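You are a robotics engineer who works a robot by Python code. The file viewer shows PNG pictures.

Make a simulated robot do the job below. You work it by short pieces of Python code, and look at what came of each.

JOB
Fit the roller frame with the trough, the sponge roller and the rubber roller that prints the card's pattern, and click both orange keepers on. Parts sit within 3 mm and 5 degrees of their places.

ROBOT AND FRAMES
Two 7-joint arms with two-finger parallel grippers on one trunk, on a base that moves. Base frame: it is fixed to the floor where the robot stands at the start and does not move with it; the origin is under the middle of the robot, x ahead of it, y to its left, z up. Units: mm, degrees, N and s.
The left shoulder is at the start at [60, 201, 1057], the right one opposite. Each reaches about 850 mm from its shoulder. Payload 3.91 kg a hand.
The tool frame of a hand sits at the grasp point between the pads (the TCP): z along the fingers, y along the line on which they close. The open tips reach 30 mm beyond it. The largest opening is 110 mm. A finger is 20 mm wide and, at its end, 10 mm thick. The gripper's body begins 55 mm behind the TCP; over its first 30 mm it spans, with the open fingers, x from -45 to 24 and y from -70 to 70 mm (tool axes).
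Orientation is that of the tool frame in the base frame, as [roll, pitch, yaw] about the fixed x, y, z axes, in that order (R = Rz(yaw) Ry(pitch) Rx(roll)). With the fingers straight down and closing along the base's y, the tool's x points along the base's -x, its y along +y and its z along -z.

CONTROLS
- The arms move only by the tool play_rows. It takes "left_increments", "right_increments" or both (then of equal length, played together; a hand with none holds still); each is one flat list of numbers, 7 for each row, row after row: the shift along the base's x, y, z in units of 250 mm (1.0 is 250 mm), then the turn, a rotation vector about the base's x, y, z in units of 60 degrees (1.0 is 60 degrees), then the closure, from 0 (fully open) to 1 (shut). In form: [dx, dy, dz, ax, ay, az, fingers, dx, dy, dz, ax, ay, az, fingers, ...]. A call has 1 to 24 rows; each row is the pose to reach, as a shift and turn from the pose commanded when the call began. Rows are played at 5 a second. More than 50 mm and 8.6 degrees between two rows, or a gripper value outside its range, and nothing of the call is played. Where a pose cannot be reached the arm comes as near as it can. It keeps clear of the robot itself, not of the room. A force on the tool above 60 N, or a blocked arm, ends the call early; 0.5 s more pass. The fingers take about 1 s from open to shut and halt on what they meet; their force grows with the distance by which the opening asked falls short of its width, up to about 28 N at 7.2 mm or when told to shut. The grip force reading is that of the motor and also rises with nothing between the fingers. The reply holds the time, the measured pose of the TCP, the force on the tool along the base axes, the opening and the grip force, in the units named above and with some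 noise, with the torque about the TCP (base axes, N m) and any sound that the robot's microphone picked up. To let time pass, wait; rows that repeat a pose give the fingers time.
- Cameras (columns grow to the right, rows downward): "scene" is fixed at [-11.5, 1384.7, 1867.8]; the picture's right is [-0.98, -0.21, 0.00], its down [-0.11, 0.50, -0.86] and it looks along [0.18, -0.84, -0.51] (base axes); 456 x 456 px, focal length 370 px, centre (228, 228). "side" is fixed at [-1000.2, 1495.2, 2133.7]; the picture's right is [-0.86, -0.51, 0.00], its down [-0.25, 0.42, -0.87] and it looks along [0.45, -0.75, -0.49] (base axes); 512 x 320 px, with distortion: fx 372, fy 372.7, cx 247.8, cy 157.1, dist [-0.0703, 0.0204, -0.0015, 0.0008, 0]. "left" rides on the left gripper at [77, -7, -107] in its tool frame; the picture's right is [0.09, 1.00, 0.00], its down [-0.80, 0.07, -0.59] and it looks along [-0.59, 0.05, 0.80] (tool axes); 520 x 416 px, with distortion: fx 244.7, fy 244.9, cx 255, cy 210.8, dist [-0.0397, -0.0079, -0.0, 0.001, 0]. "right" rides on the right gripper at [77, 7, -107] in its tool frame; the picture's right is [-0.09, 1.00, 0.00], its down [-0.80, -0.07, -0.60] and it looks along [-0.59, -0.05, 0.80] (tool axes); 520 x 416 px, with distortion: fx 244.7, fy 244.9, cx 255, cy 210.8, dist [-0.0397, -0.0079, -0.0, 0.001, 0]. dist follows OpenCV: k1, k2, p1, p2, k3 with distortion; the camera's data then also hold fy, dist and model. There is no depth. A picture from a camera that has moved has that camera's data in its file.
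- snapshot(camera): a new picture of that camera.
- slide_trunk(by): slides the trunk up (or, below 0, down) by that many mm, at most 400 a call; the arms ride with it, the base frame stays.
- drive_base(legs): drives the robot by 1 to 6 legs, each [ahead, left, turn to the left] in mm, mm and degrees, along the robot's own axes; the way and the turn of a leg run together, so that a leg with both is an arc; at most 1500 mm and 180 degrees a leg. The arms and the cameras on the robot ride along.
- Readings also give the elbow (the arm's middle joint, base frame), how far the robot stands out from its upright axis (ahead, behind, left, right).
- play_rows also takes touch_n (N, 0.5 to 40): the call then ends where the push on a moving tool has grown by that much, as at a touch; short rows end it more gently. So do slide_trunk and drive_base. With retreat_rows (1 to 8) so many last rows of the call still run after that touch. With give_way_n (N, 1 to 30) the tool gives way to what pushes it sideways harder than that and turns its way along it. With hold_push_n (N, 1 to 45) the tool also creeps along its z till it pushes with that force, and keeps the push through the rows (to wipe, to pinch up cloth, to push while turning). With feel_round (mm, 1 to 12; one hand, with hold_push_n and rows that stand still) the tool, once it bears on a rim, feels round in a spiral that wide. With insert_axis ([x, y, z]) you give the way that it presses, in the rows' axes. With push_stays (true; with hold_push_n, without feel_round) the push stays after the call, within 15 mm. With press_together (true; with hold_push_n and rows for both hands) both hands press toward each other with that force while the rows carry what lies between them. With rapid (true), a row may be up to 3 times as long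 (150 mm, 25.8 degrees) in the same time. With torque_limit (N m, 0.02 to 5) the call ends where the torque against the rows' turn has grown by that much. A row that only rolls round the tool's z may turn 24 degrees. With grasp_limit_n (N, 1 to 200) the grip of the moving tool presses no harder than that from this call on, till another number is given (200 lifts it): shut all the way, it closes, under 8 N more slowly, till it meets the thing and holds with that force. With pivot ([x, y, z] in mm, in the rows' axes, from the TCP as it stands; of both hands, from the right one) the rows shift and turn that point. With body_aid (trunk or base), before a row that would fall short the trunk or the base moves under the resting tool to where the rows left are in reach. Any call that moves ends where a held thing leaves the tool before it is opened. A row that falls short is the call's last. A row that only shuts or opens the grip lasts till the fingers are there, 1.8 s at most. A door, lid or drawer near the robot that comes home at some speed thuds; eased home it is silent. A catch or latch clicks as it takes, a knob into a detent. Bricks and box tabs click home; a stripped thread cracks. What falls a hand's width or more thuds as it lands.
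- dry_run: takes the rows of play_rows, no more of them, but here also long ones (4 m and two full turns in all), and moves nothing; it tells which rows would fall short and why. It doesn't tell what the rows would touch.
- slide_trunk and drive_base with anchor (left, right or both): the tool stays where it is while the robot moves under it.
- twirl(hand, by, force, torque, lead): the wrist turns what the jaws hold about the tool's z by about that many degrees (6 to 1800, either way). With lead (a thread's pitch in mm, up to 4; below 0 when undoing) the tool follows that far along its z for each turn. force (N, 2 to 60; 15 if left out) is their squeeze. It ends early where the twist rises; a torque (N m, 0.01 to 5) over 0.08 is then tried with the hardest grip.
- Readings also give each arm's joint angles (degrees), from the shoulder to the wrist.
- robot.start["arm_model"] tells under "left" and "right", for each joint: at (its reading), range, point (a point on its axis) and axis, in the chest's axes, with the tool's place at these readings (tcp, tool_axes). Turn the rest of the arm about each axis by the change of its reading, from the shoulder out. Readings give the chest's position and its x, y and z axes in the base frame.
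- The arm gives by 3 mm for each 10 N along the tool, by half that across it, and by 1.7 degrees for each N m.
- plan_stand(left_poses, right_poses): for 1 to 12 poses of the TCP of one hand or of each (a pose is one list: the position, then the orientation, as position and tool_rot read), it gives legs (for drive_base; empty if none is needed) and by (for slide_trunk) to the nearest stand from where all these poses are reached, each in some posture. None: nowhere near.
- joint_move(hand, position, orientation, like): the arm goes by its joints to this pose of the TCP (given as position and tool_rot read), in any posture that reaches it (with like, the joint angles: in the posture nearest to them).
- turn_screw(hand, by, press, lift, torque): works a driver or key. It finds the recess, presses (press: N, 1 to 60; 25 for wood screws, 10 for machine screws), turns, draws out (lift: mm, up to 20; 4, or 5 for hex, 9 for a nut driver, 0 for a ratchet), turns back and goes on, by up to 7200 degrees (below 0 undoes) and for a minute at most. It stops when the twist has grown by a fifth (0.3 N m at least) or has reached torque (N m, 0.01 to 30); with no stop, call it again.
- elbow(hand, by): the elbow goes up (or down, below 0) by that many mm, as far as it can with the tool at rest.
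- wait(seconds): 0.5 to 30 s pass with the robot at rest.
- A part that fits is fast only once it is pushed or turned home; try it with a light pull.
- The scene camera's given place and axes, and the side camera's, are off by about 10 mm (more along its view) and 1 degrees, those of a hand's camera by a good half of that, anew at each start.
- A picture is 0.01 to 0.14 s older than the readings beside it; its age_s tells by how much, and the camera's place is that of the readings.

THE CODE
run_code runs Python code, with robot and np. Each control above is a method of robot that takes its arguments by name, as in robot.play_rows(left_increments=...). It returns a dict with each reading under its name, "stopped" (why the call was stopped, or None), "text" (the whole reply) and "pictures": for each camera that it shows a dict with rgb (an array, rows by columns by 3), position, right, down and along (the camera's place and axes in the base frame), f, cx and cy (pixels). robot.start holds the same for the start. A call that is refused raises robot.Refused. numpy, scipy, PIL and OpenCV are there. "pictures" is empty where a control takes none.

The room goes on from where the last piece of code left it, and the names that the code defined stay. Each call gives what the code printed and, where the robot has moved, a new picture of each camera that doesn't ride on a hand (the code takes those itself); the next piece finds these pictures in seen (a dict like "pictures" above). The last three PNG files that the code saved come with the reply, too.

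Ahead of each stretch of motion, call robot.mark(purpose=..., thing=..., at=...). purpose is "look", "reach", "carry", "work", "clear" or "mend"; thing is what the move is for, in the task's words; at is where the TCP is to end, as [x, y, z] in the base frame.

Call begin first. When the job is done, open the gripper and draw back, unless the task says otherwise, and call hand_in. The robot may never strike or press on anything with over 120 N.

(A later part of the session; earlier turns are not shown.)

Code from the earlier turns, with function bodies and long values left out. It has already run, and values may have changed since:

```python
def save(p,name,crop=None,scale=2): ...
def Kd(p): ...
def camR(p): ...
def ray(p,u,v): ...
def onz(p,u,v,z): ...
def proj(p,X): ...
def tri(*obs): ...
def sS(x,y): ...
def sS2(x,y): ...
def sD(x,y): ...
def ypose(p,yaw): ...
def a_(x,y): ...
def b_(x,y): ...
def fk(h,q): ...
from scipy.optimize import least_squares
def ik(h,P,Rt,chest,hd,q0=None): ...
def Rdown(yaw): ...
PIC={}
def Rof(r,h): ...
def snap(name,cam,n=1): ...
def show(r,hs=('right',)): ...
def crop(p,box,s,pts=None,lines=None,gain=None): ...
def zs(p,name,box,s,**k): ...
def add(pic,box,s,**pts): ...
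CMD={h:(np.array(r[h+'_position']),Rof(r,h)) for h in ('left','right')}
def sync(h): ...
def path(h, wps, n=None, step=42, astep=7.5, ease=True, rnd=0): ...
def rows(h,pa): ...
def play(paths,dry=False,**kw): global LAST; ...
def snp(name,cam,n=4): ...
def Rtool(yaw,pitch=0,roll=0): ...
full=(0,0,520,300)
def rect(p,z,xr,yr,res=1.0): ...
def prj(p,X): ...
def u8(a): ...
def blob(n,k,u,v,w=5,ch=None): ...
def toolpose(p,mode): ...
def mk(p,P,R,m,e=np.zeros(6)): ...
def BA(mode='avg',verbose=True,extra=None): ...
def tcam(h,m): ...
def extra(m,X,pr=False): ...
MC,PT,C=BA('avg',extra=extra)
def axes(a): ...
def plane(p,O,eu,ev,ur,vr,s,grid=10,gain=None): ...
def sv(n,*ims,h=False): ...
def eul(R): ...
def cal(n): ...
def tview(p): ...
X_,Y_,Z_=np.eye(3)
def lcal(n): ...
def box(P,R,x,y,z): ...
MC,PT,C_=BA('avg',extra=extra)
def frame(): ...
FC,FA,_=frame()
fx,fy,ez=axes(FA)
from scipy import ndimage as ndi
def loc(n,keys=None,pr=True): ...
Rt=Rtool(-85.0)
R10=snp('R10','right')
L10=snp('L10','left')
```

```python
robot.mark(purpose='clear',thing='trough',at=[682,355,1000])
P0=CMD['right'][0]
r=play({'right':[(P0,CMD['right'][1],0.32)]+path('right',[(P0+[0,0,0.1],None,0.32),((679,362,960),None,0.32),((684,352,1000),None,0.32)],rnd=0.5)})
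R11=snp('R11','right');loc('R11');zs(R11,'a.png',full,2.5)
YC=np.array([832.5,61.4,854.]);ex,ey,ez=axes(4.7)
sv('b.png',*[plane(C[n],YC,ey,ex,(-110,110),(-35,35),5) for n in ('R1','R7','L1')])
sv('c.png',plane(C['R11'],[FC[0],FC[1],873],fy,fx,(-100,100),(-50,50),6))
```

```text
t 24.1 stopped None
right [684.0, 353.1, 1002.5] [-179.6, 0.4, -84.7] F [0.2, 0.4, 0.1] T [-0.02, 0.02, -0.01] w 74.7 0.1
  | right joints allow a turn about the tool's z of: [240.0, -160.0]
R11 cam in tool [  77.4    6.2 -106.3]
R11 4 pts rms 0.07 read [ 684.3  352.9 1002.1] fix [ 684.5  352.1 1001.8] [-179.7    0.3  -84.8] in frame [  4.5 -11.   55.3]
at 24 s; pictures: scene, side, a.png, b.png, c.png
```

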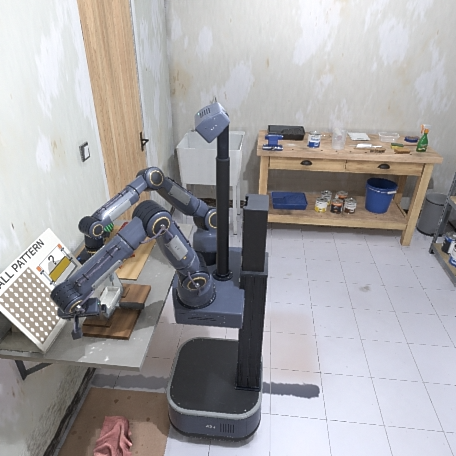

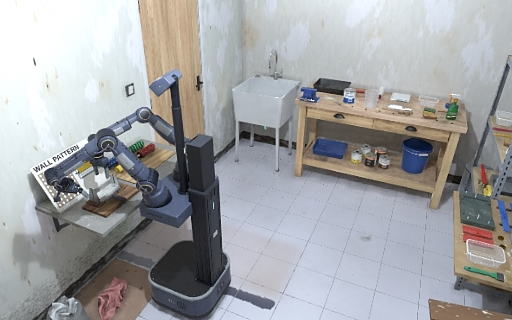

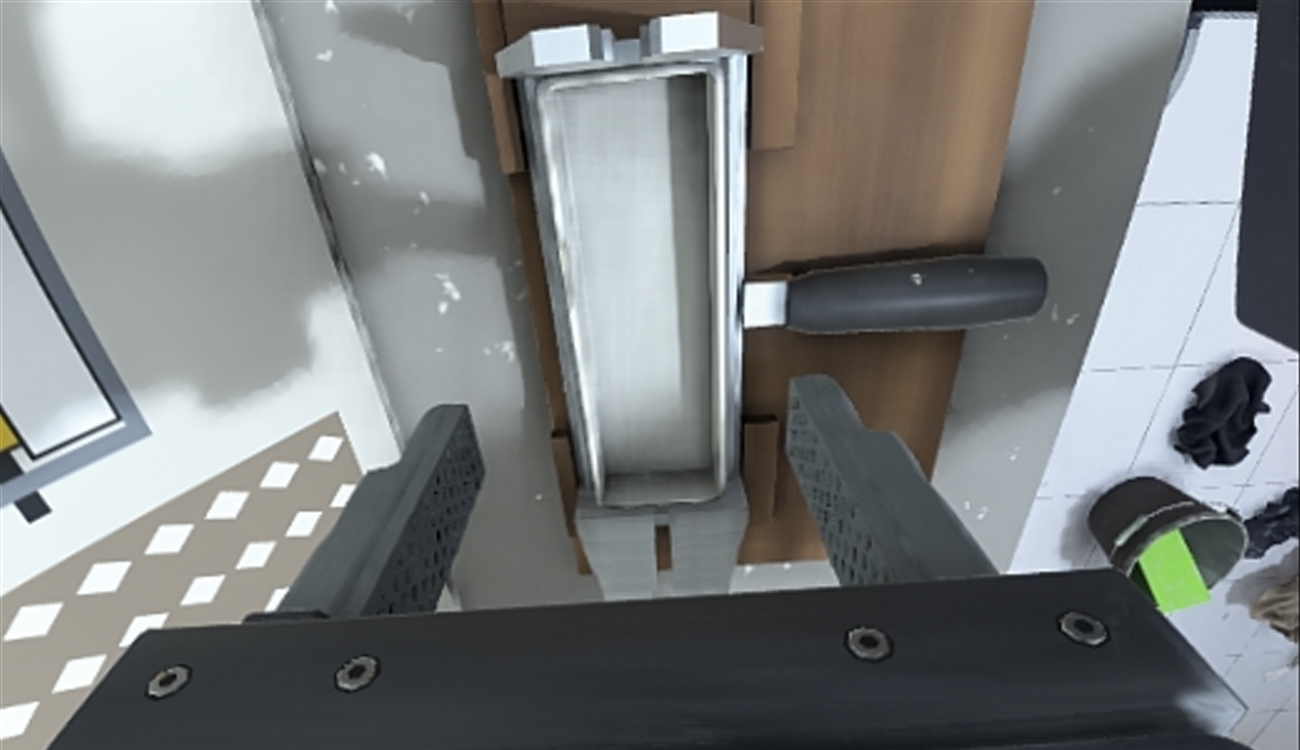

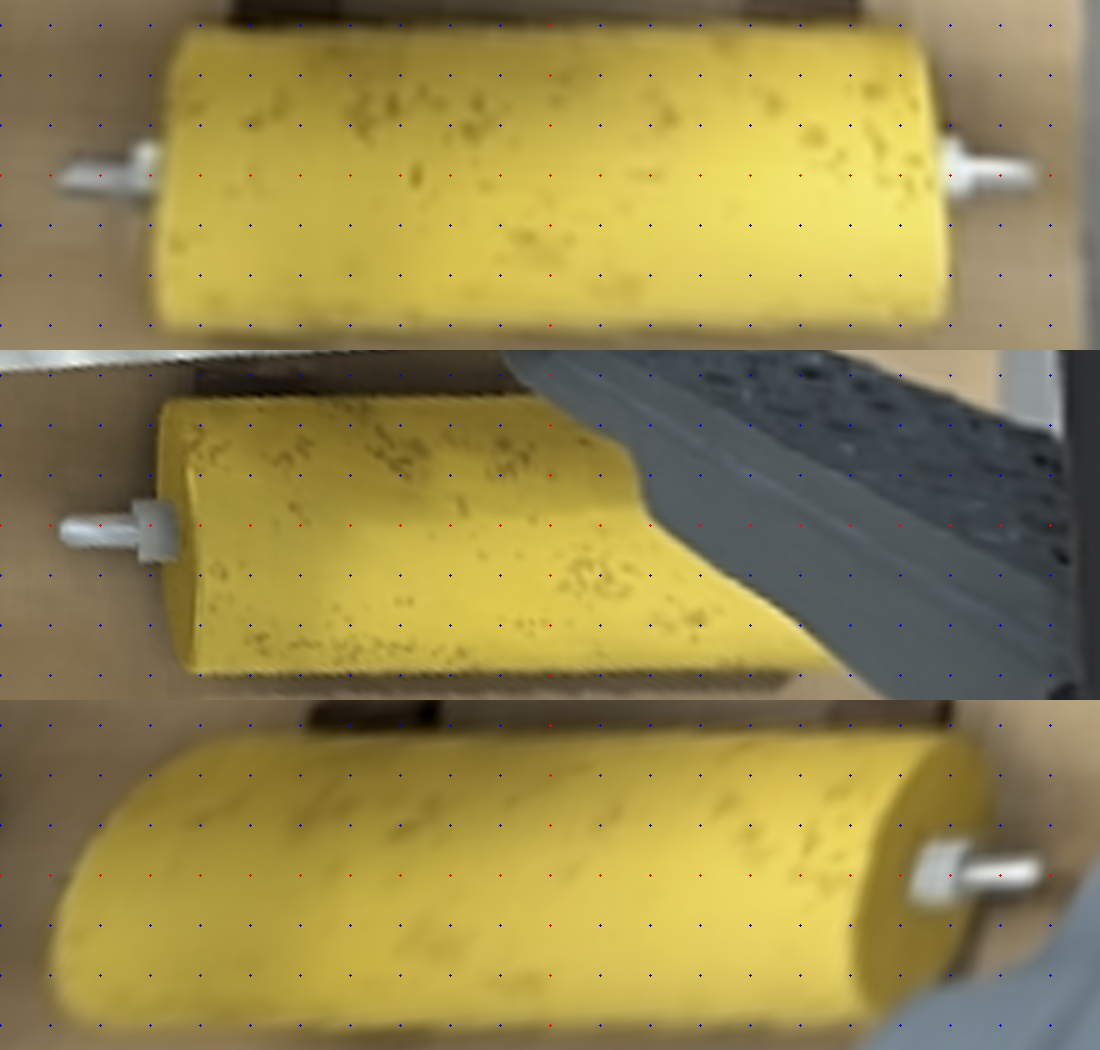

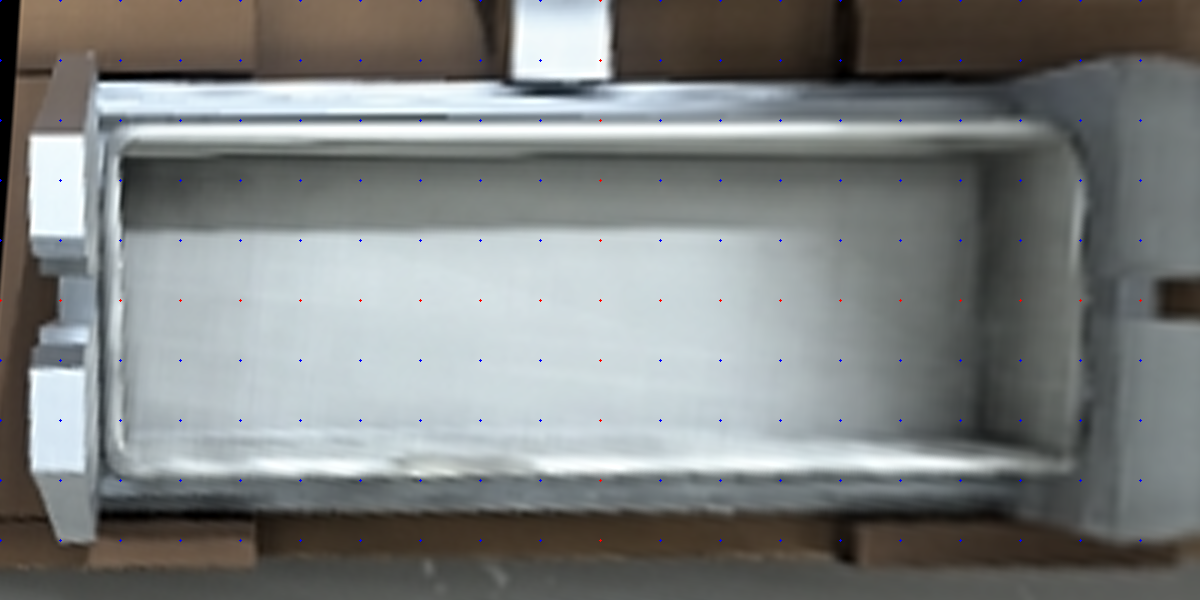

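```python
robot.mark(purpose='reach',thing='sponge roller',at=[833,61,876])
CMD['right']=(C['R11']['Pc'],C['R11']['Rc'])
r=play({'right':path('right',[((735,230,1000),None,0.3),((834,40,935),Rtool(-84.8),0.28)],rnd=0.7)})
R12=snp('R12','right');cal('R12');zs(R12,'a.png',full,2.5)
YC=np.array([833,61.3,852.5]);ex,ey,ez=axes(5.2)
sv('b.png',*[plane(C[n],YC,ey,ex,(-110,110),(-35,35),5) for n in ('R1','R7','R12')])
sv('c.png',plane(C['R11'],FC,fy,fx,(-100,-70),(-30,30),14))
```

```text
t 26.6 stopped None
right [832.1, 41.4, 933.4] [179.7, -0.2, -84.6] F [-0.4, -0.2, -0.4] T [-0.03, 0.03, 0.01] w 77.9 0.0
  | right joints allow a turn about the tool's z of: [290.0, -120.0]
R12 cam in tool [  78.5    5.3 -106.9]
at 27 s; pictures: scene, side, a.png, b.png, c.png
```

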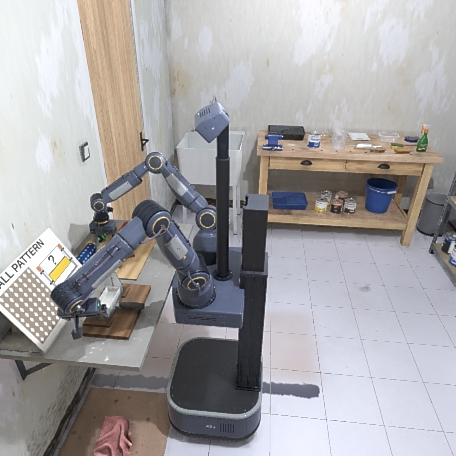

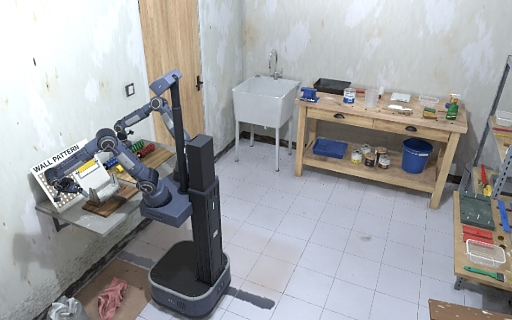

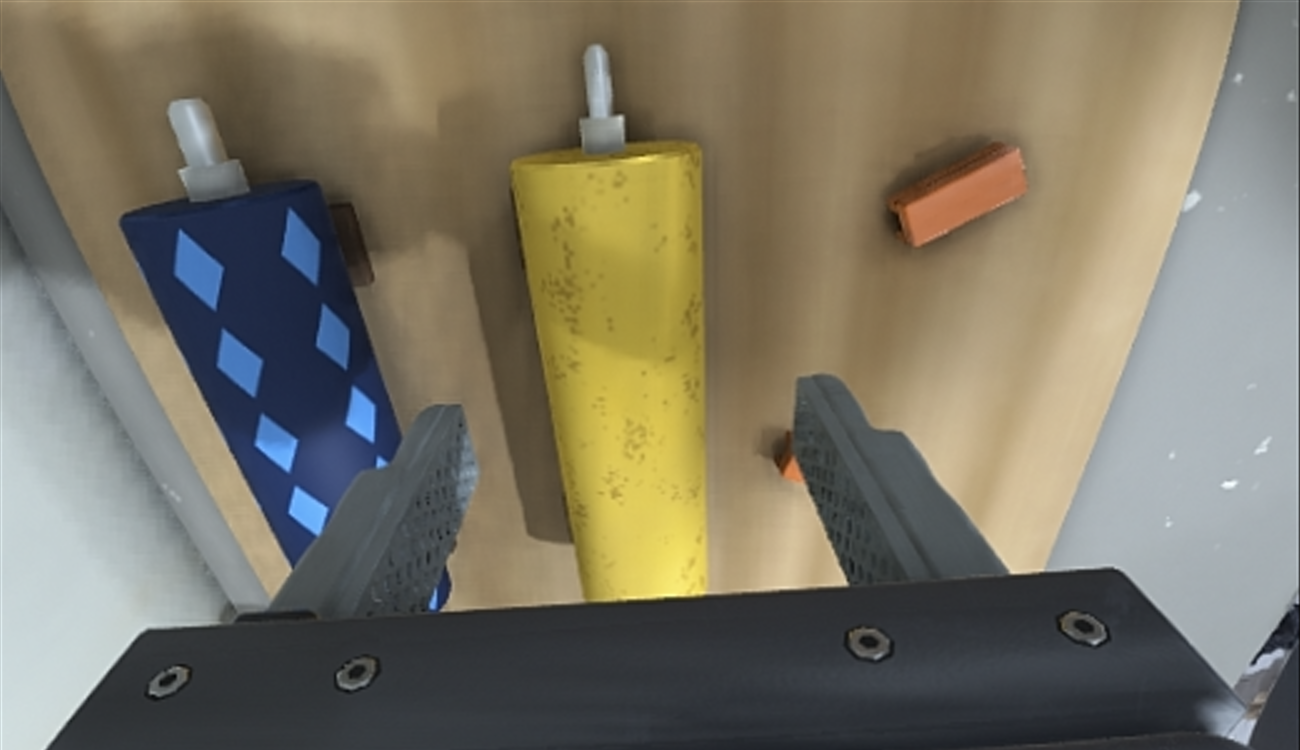

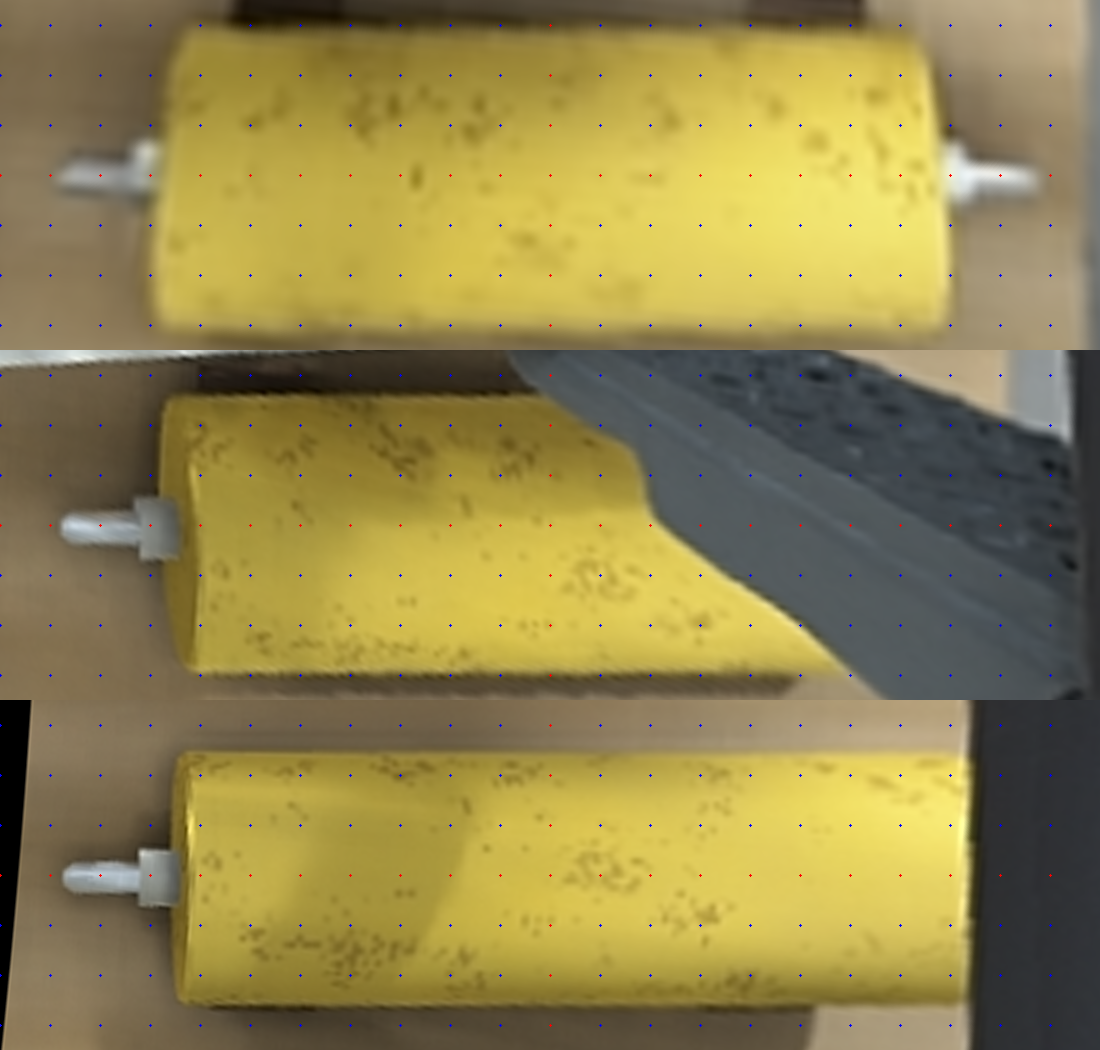

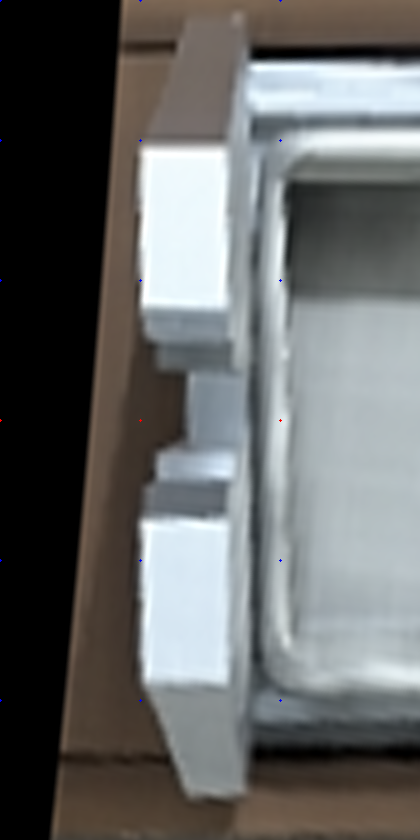

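```python
CMD['right']=((CMD['right'][0]+C['R12']['Pc'])/2,Rtool(-84.7,-0.2,-0.2))
r=play({'right':path('right',[((833.5,61.5,900),Rtool(-84.9),0.28),((833.5,61.5,875),None,0.28)],step=22,rnd=0.6)})
R13=snp('R13','right');cal('R13');zs(R13,'a.png',full,2.5);print(C['R13']['Pc'])
sv('b.png',*[plane(C[n],YC,ey,ex,(-110,110),(-45,45),5) for n in ('R13',)])
```

```text
t 27.9 stopped None
right [833.9, 62.0, 873.3] [179.8, -0.1, -85.2] F [0.0, -0.1, 0.3] T [0.03, -0.02, -0.01] w 77.9 0.1
  | right joints allow a turn about the tool's z of: [290.0, -130.0]
R13 cam in tool [  76.2    7.5 -108.4]
[833.7  62.4 874. ]
at 28 s; pictures: scene, side, a.png, b.png
```

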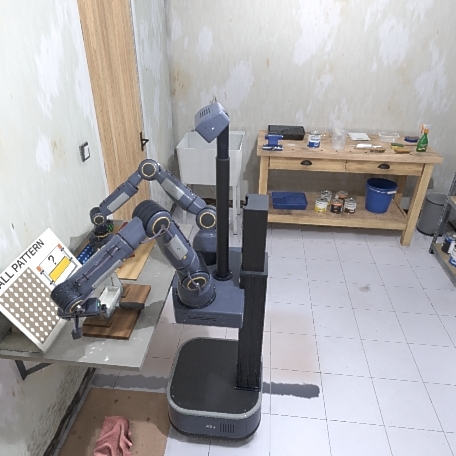

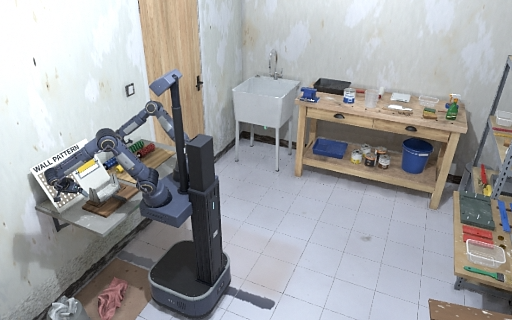

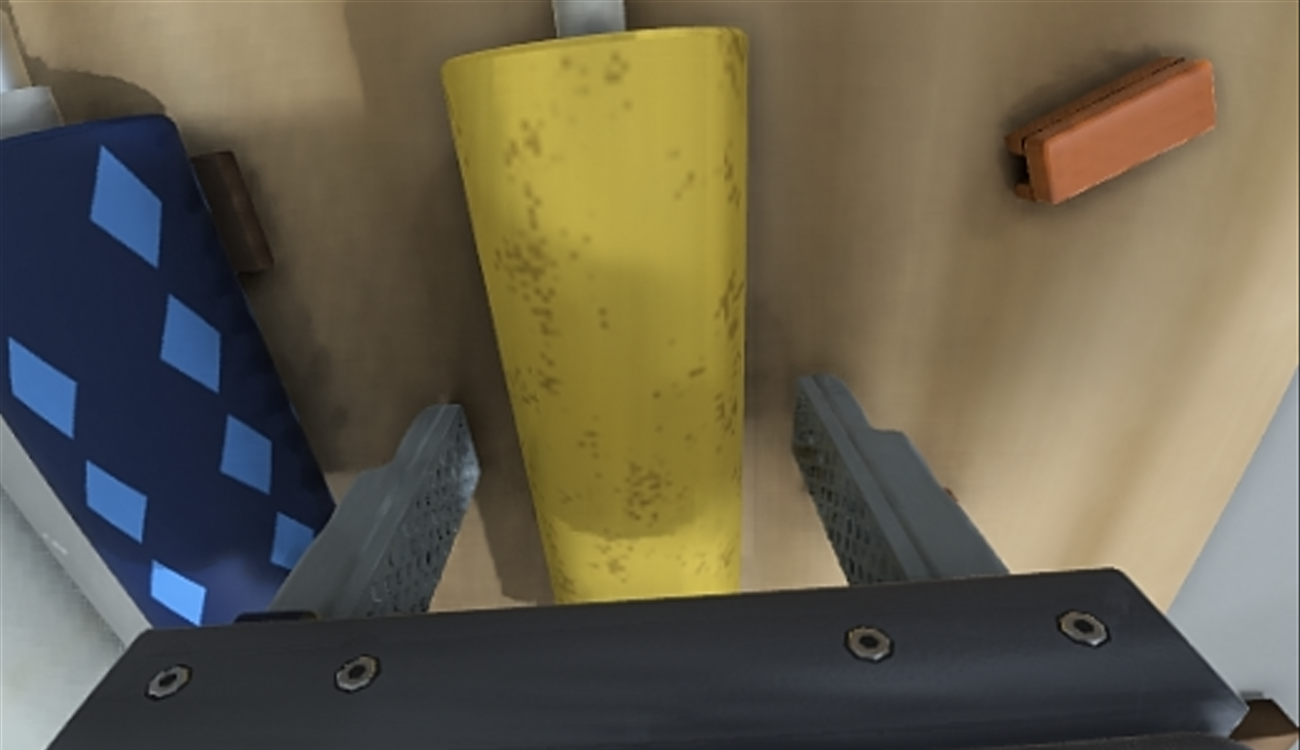

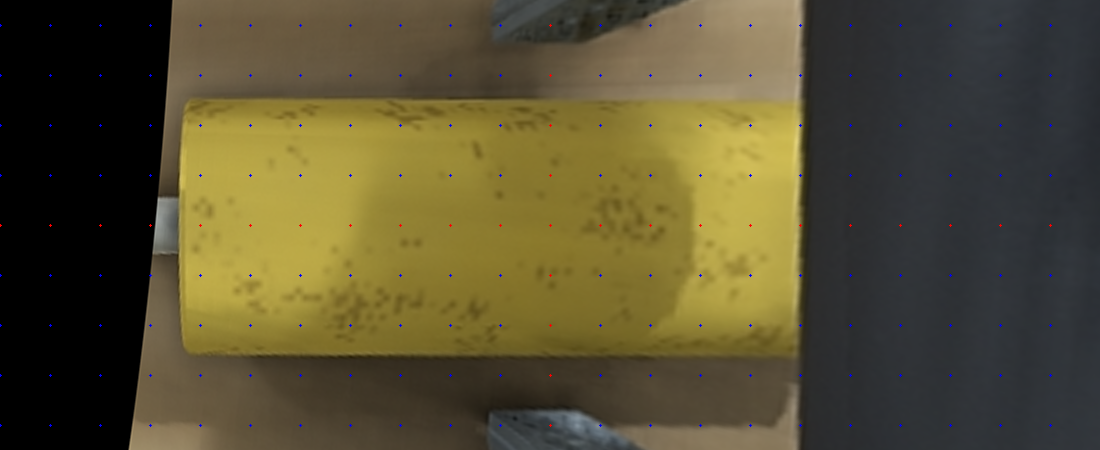

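```python
r=play({'right':[(CMD['right'][0],CMD['right'][1],1.0)]},grasp_limit_n=20)
R14=snp('R14','right');cal('R14')
if 42<r['right_gripper_width']<54:
    robot.mark(purpose='carry',thing='sponge roller',at=[679,363,901])
    r=play({'right':path('right',[((833,62,930),None,1),((760,170,1012),Rtool(-84.8),1),((686,335,1018),None,1),((679,363,1010),None,1),((679,363,985),None,1)],rnd=0.6,step=38)})
    R15=snp('R15','right');loc('R15');zs(R15,'a.png',full,2.5)
    L15=snp('L15','left');lcal('L15');zs(L15,'c.png',(200,140,320,280),7)
    sv('b.png',*[plane(tview(p),[0,0,22],X_,Y_,(-50,90),(-35,35),7) for p in (R14,R15)])
```

```text
t 29.5 stopped None
right [833.7, 61.7, 873.4] [-180.0, -0.1, -85.2] F [0.5, -0.3, 0.1] T [0.03, 0.01, -0.02] w 48.8 18.9
  | right joints allow a turn about the tool's z of: [290.0, -130.0]
R14 cam in tool [  79.1    6.7 -107.2]
t 32.7 stopped None
right [680.3, 363.1, 985.8] [-180.0, -0.1, -85.2] F [-0.4, 0.3, -0.3] T [0.0, -0.03, 0.02] w 48.8 18.2
  | right joints allow a turn about the tool's z of: [240.0, -160.0]
R15 cam in tool [  78.2    7.5 -106.9]
R15 8 pts rms 0.13 read [680.1 362.6 985.9] fix [679.9 361.4 985.2] [-180.    -0.1  -85.2] in frame [ 0.8 -1.2 38.7]
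L15 cam in tool [  77.3   -6.7 -106.1]
at 33 s; pictures: scene, side, a.png, c.png, b.png
```

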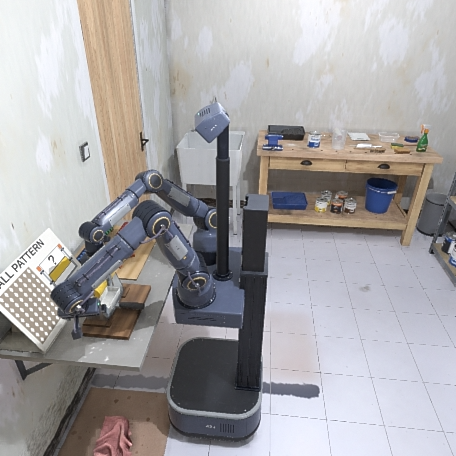

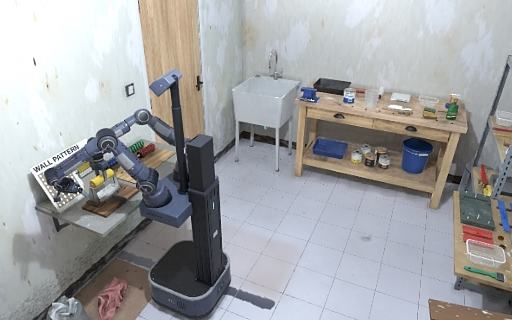

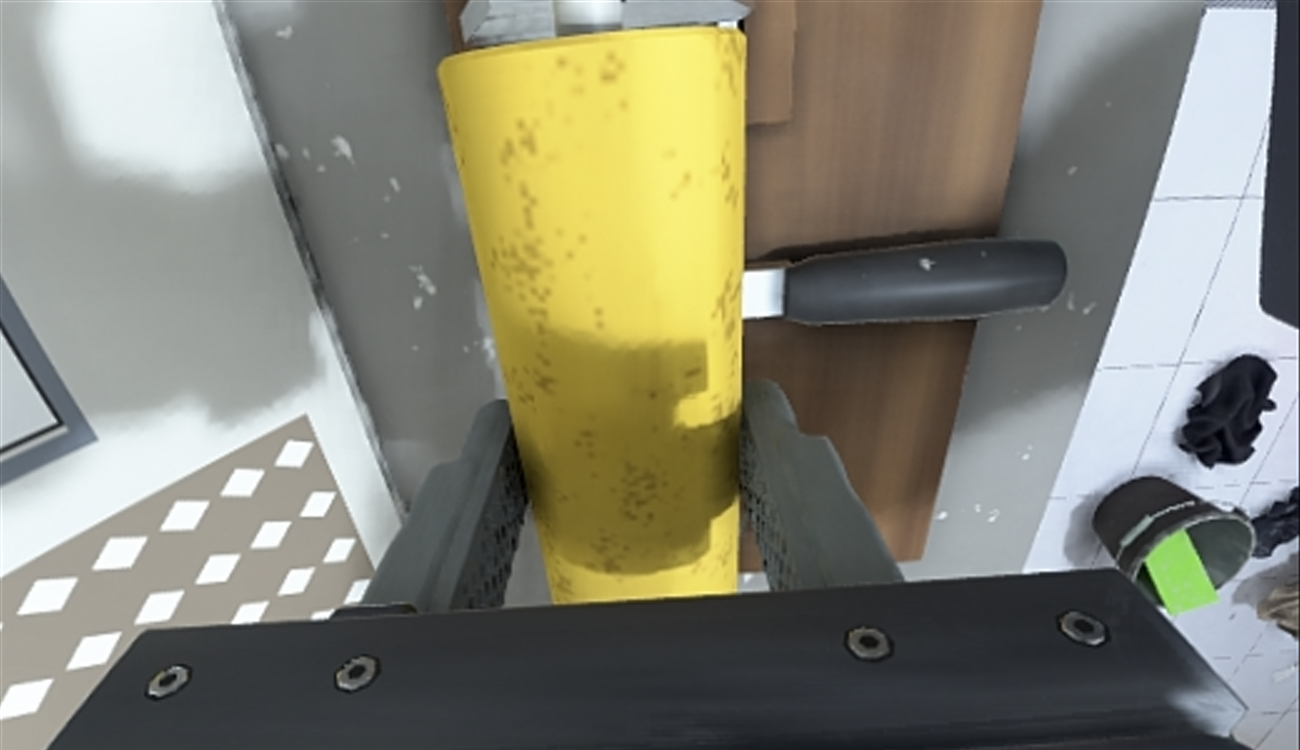

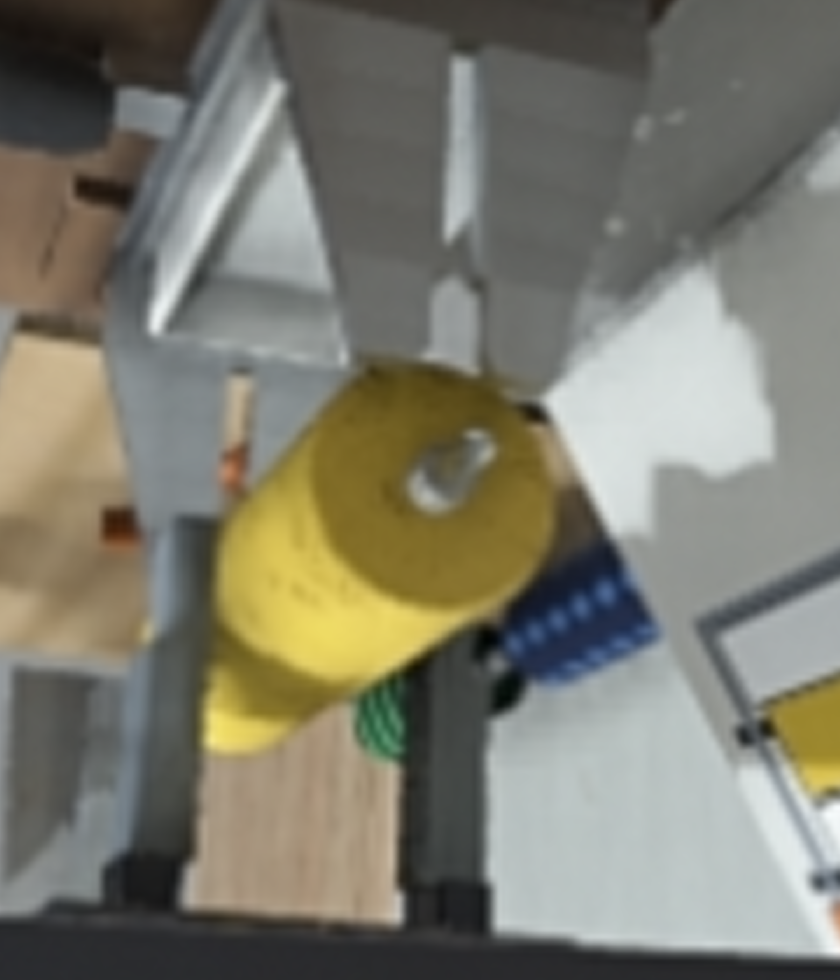

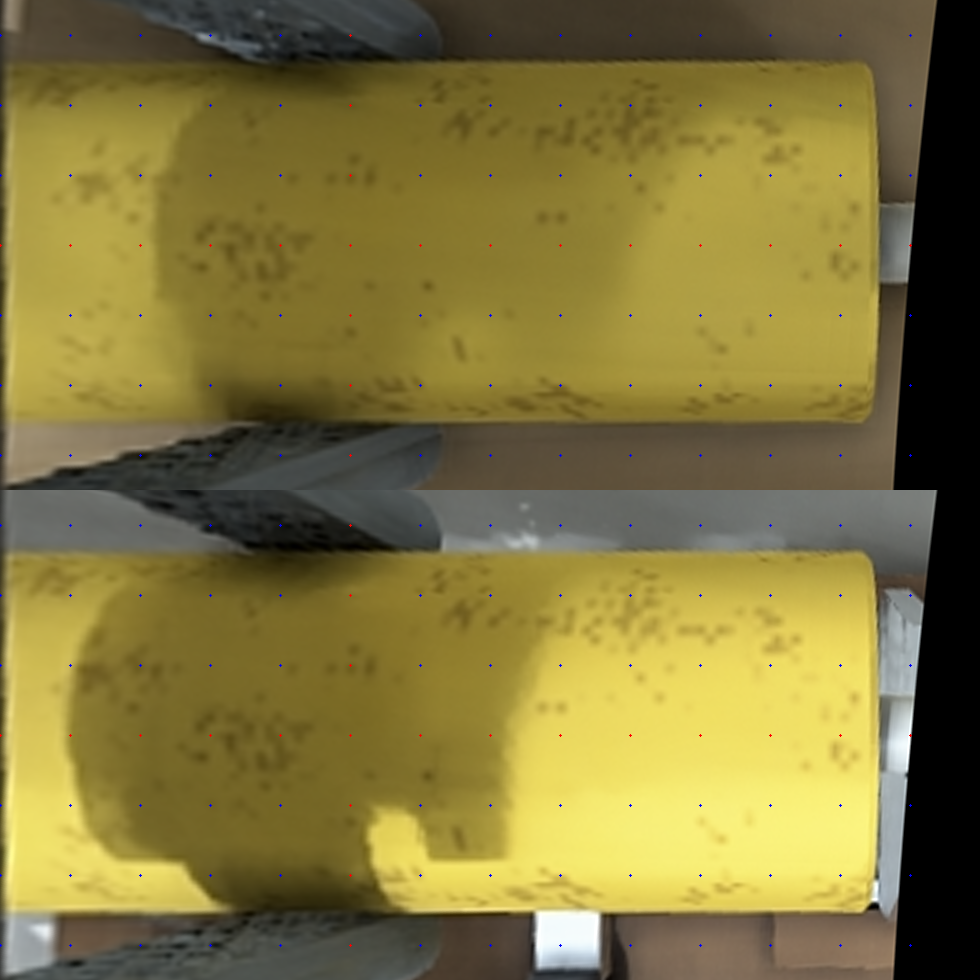

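```python
R15b=snp('R15b','right');loc('R15b');print(toolpose(R15b,'pic')[0])
L15=snp('L15','left');lcal('L15')
def cyl(P,R,zc,spec,yc=0,xc=0):
    a=np.linspace(0,2*np.pi,33)
    return [np.array([P+R@np.array([xc+x,yc+rr*np.cos(t),zc+rr*np.sin(t)]) for t in a]) for x,rr in spec]
ln=[prj(C['L15'],l) for l in cyl(C['R15b']['Pc'],C['R15b']['Rc'],21.5,[(-74,25),(74,25),(-97.5,3),(-82,6)])]
def slot(sg,y=90): return np.array([FC+sg*y*fy+a*fx-b*ez for a,b in [(-19,0),(-7.3,0),(-5.5,18),(-3.7,20),(-3.7,70.5),(3.7,70.5),(3.7,20),(5.5,18),(7.3,0),(19,0)]])
zs(L15,'c.png',(220,140,300,260),9,lines=ln+[prj(C['L15'],slot(1)),prj(C['L15'],slot(-1,84))])
```

```text
R15b cam in tool [  78.2    7.5 -106.9]
R15b 8 pts rms 0.13 read [680.1 362.6 985.9] fix [679.9 361.4 985.1] [-180.    -0.1  -85.2] in frame [ 0.8 -1.2 38.7]
[680.  362.2 985.9]
L15 cam in tool [  77.3   -6.7 -106.1]
at 33 s; pictures: c.png
```

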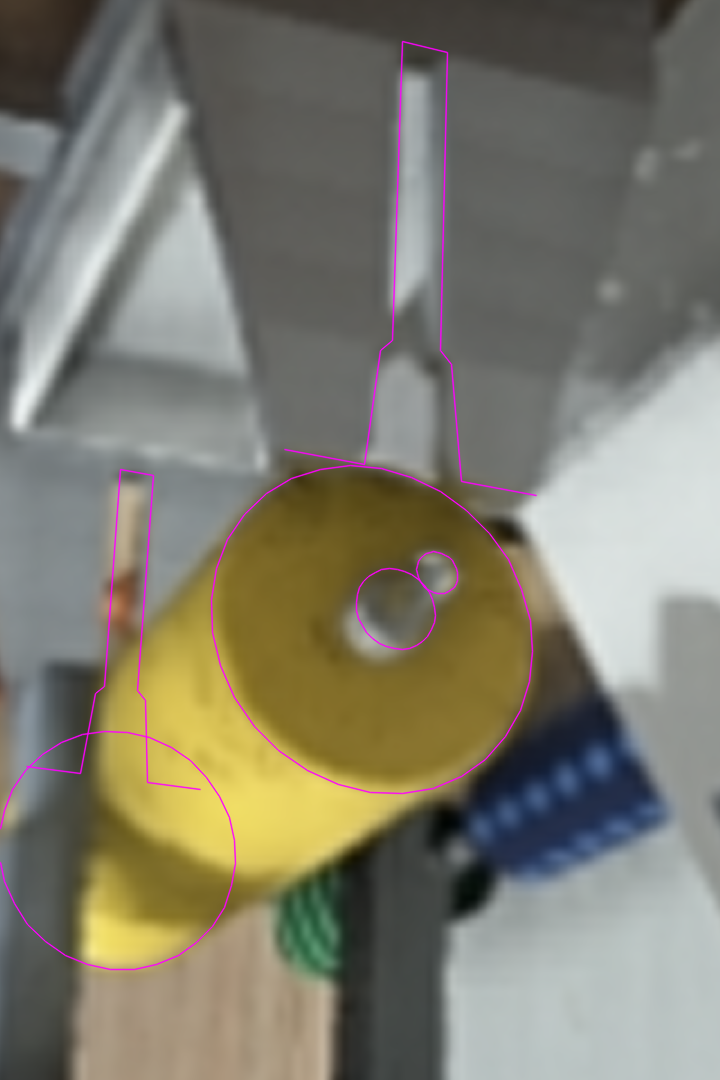

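```python
CMD['right']=(C['R15b']['Pc']*0.7+0.3*CMD['right'][0],Rtool(-85.1))
Rt=Rtool(-84.75)
r=play({'right':[(np.array([678.7,362.6,z]),Rt,1.) for z in (982,976,972,966,955,950,946,930,912,906,903,901,899,897)]},touch_n=5)
R16=snp('R16','right');loc('R16');L16=snp('L16','left');lcal('L16')
zs(R16,'a.png',full,2.5);zs(L16,'b.png',(190,90,330,240),6)
```

```text
t 37.1 stopped stopped in row 13 (right hand): the force on the tool changed by as much as was asked; the commanded pose now lies on the row's line, as far along as the tool got
right [678.6, 364.0, 903.7] [-180.0, 0.0, -84.5] F [-0.1, -0.4, -0.1] T [-0.01, -0.02, 0.01] w 48.8 18.8
  | right joints allow a turn about the tool's z of: [240.0, -160.0]
  | stopped in row 13 (right hand): the force on the tool changed by as much as was asked; the commanded pose now lies on the row's line, as far along as the tool got
R16 cam in tool [  77.1    8.  -107.3]
R16 2 pts rms 0.15 read [678.2 363.9 903.8] fix [678.9 362.8 903.8] [180.   -0.  -84.7] in frame [ -0.1   0.2 -42.7]
L16 cam in tool [  77.4   -6.8 -106.1]
at 37 s; pictures: scene, side, a.png, b.png
```

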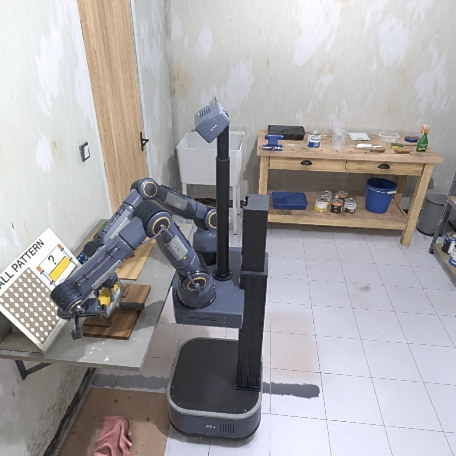

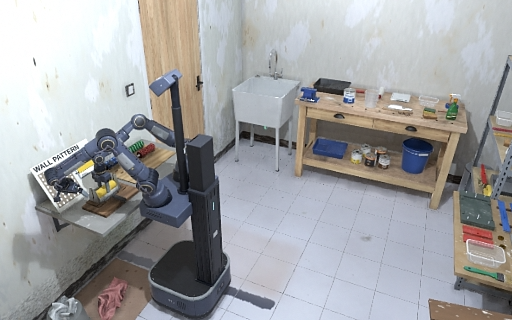

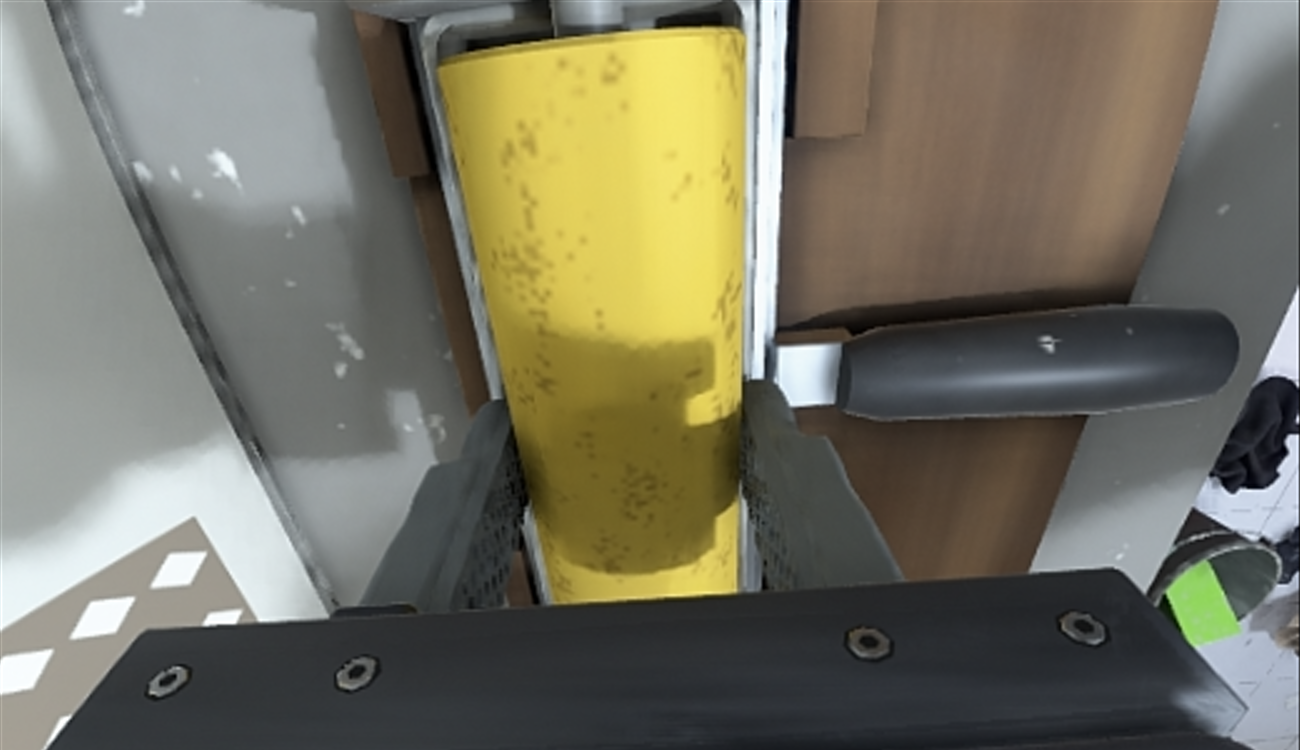

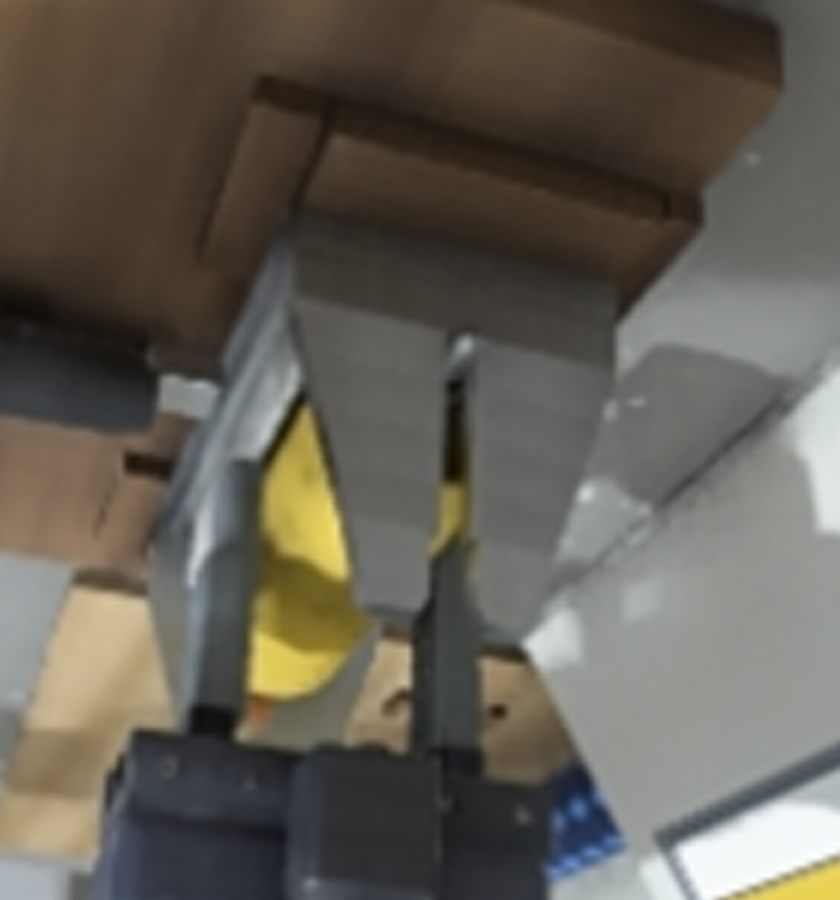

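```python
robot.mark(purpose='clear',thing='sponge roller',at=[683,352,1000])
P0=CMD['right'][0]
r=play({'right':[(P0,CMD['right'][1],0.3)]+path('right',[(P0+[0,0,0.1],None,0.3),((679,363,965),None,0.3),((683,352,1000),None,0.3)],rnd=0.5)})
R17=snp('R17','right');loc('R17');L17=snp('L17','left');lcal('L17');zs(R17,'a.png',full,2.5)
BC=np.array([933,71,853.5]);ex,ey,ez=axes(5.0)
sv('b.png',*[plane(C[n],BC,ey,ex,(-110,110),(-35,40),4) for n in ('R1','R7','R12','R2')])
ln=[prj(C['L17'],l) for l in cyl(np.array([FC[0],FC[1],879]),Rtool(FA-90),0,[(-74,25),(74,25),(-97.5,3)])]
sv('c.png',crop(L17,(200,120,300,240),6),crop(L17,(200,120,300,240),6,lines=ln),h=True)
```

```text
t 39.5 stopped None
right [682.4, 352.7, 1000.0] [180.0, 0.2, -84.6] F [-0.5, -0.1, -0.3] T [0.02, -0.02, -0.04] w 76.7 0.0
  | right joints allow a turn about the tool's z of: [240.0, -160.0]
R17 cam in tool [  77.     6.7 -107.2]
R17 4 pts rms 0.12 read [ 682.6  352.6 1000. ] fix [ 682.9  351.7 1000.5] [-180.     0.1  -84.7] in frame [  2.8 -11.2  54.1]
L17 cam in tool [  77.5   -6.8 -106.1]
at 39 s; pictures: scene, side, a.png, b.png, c.png
```

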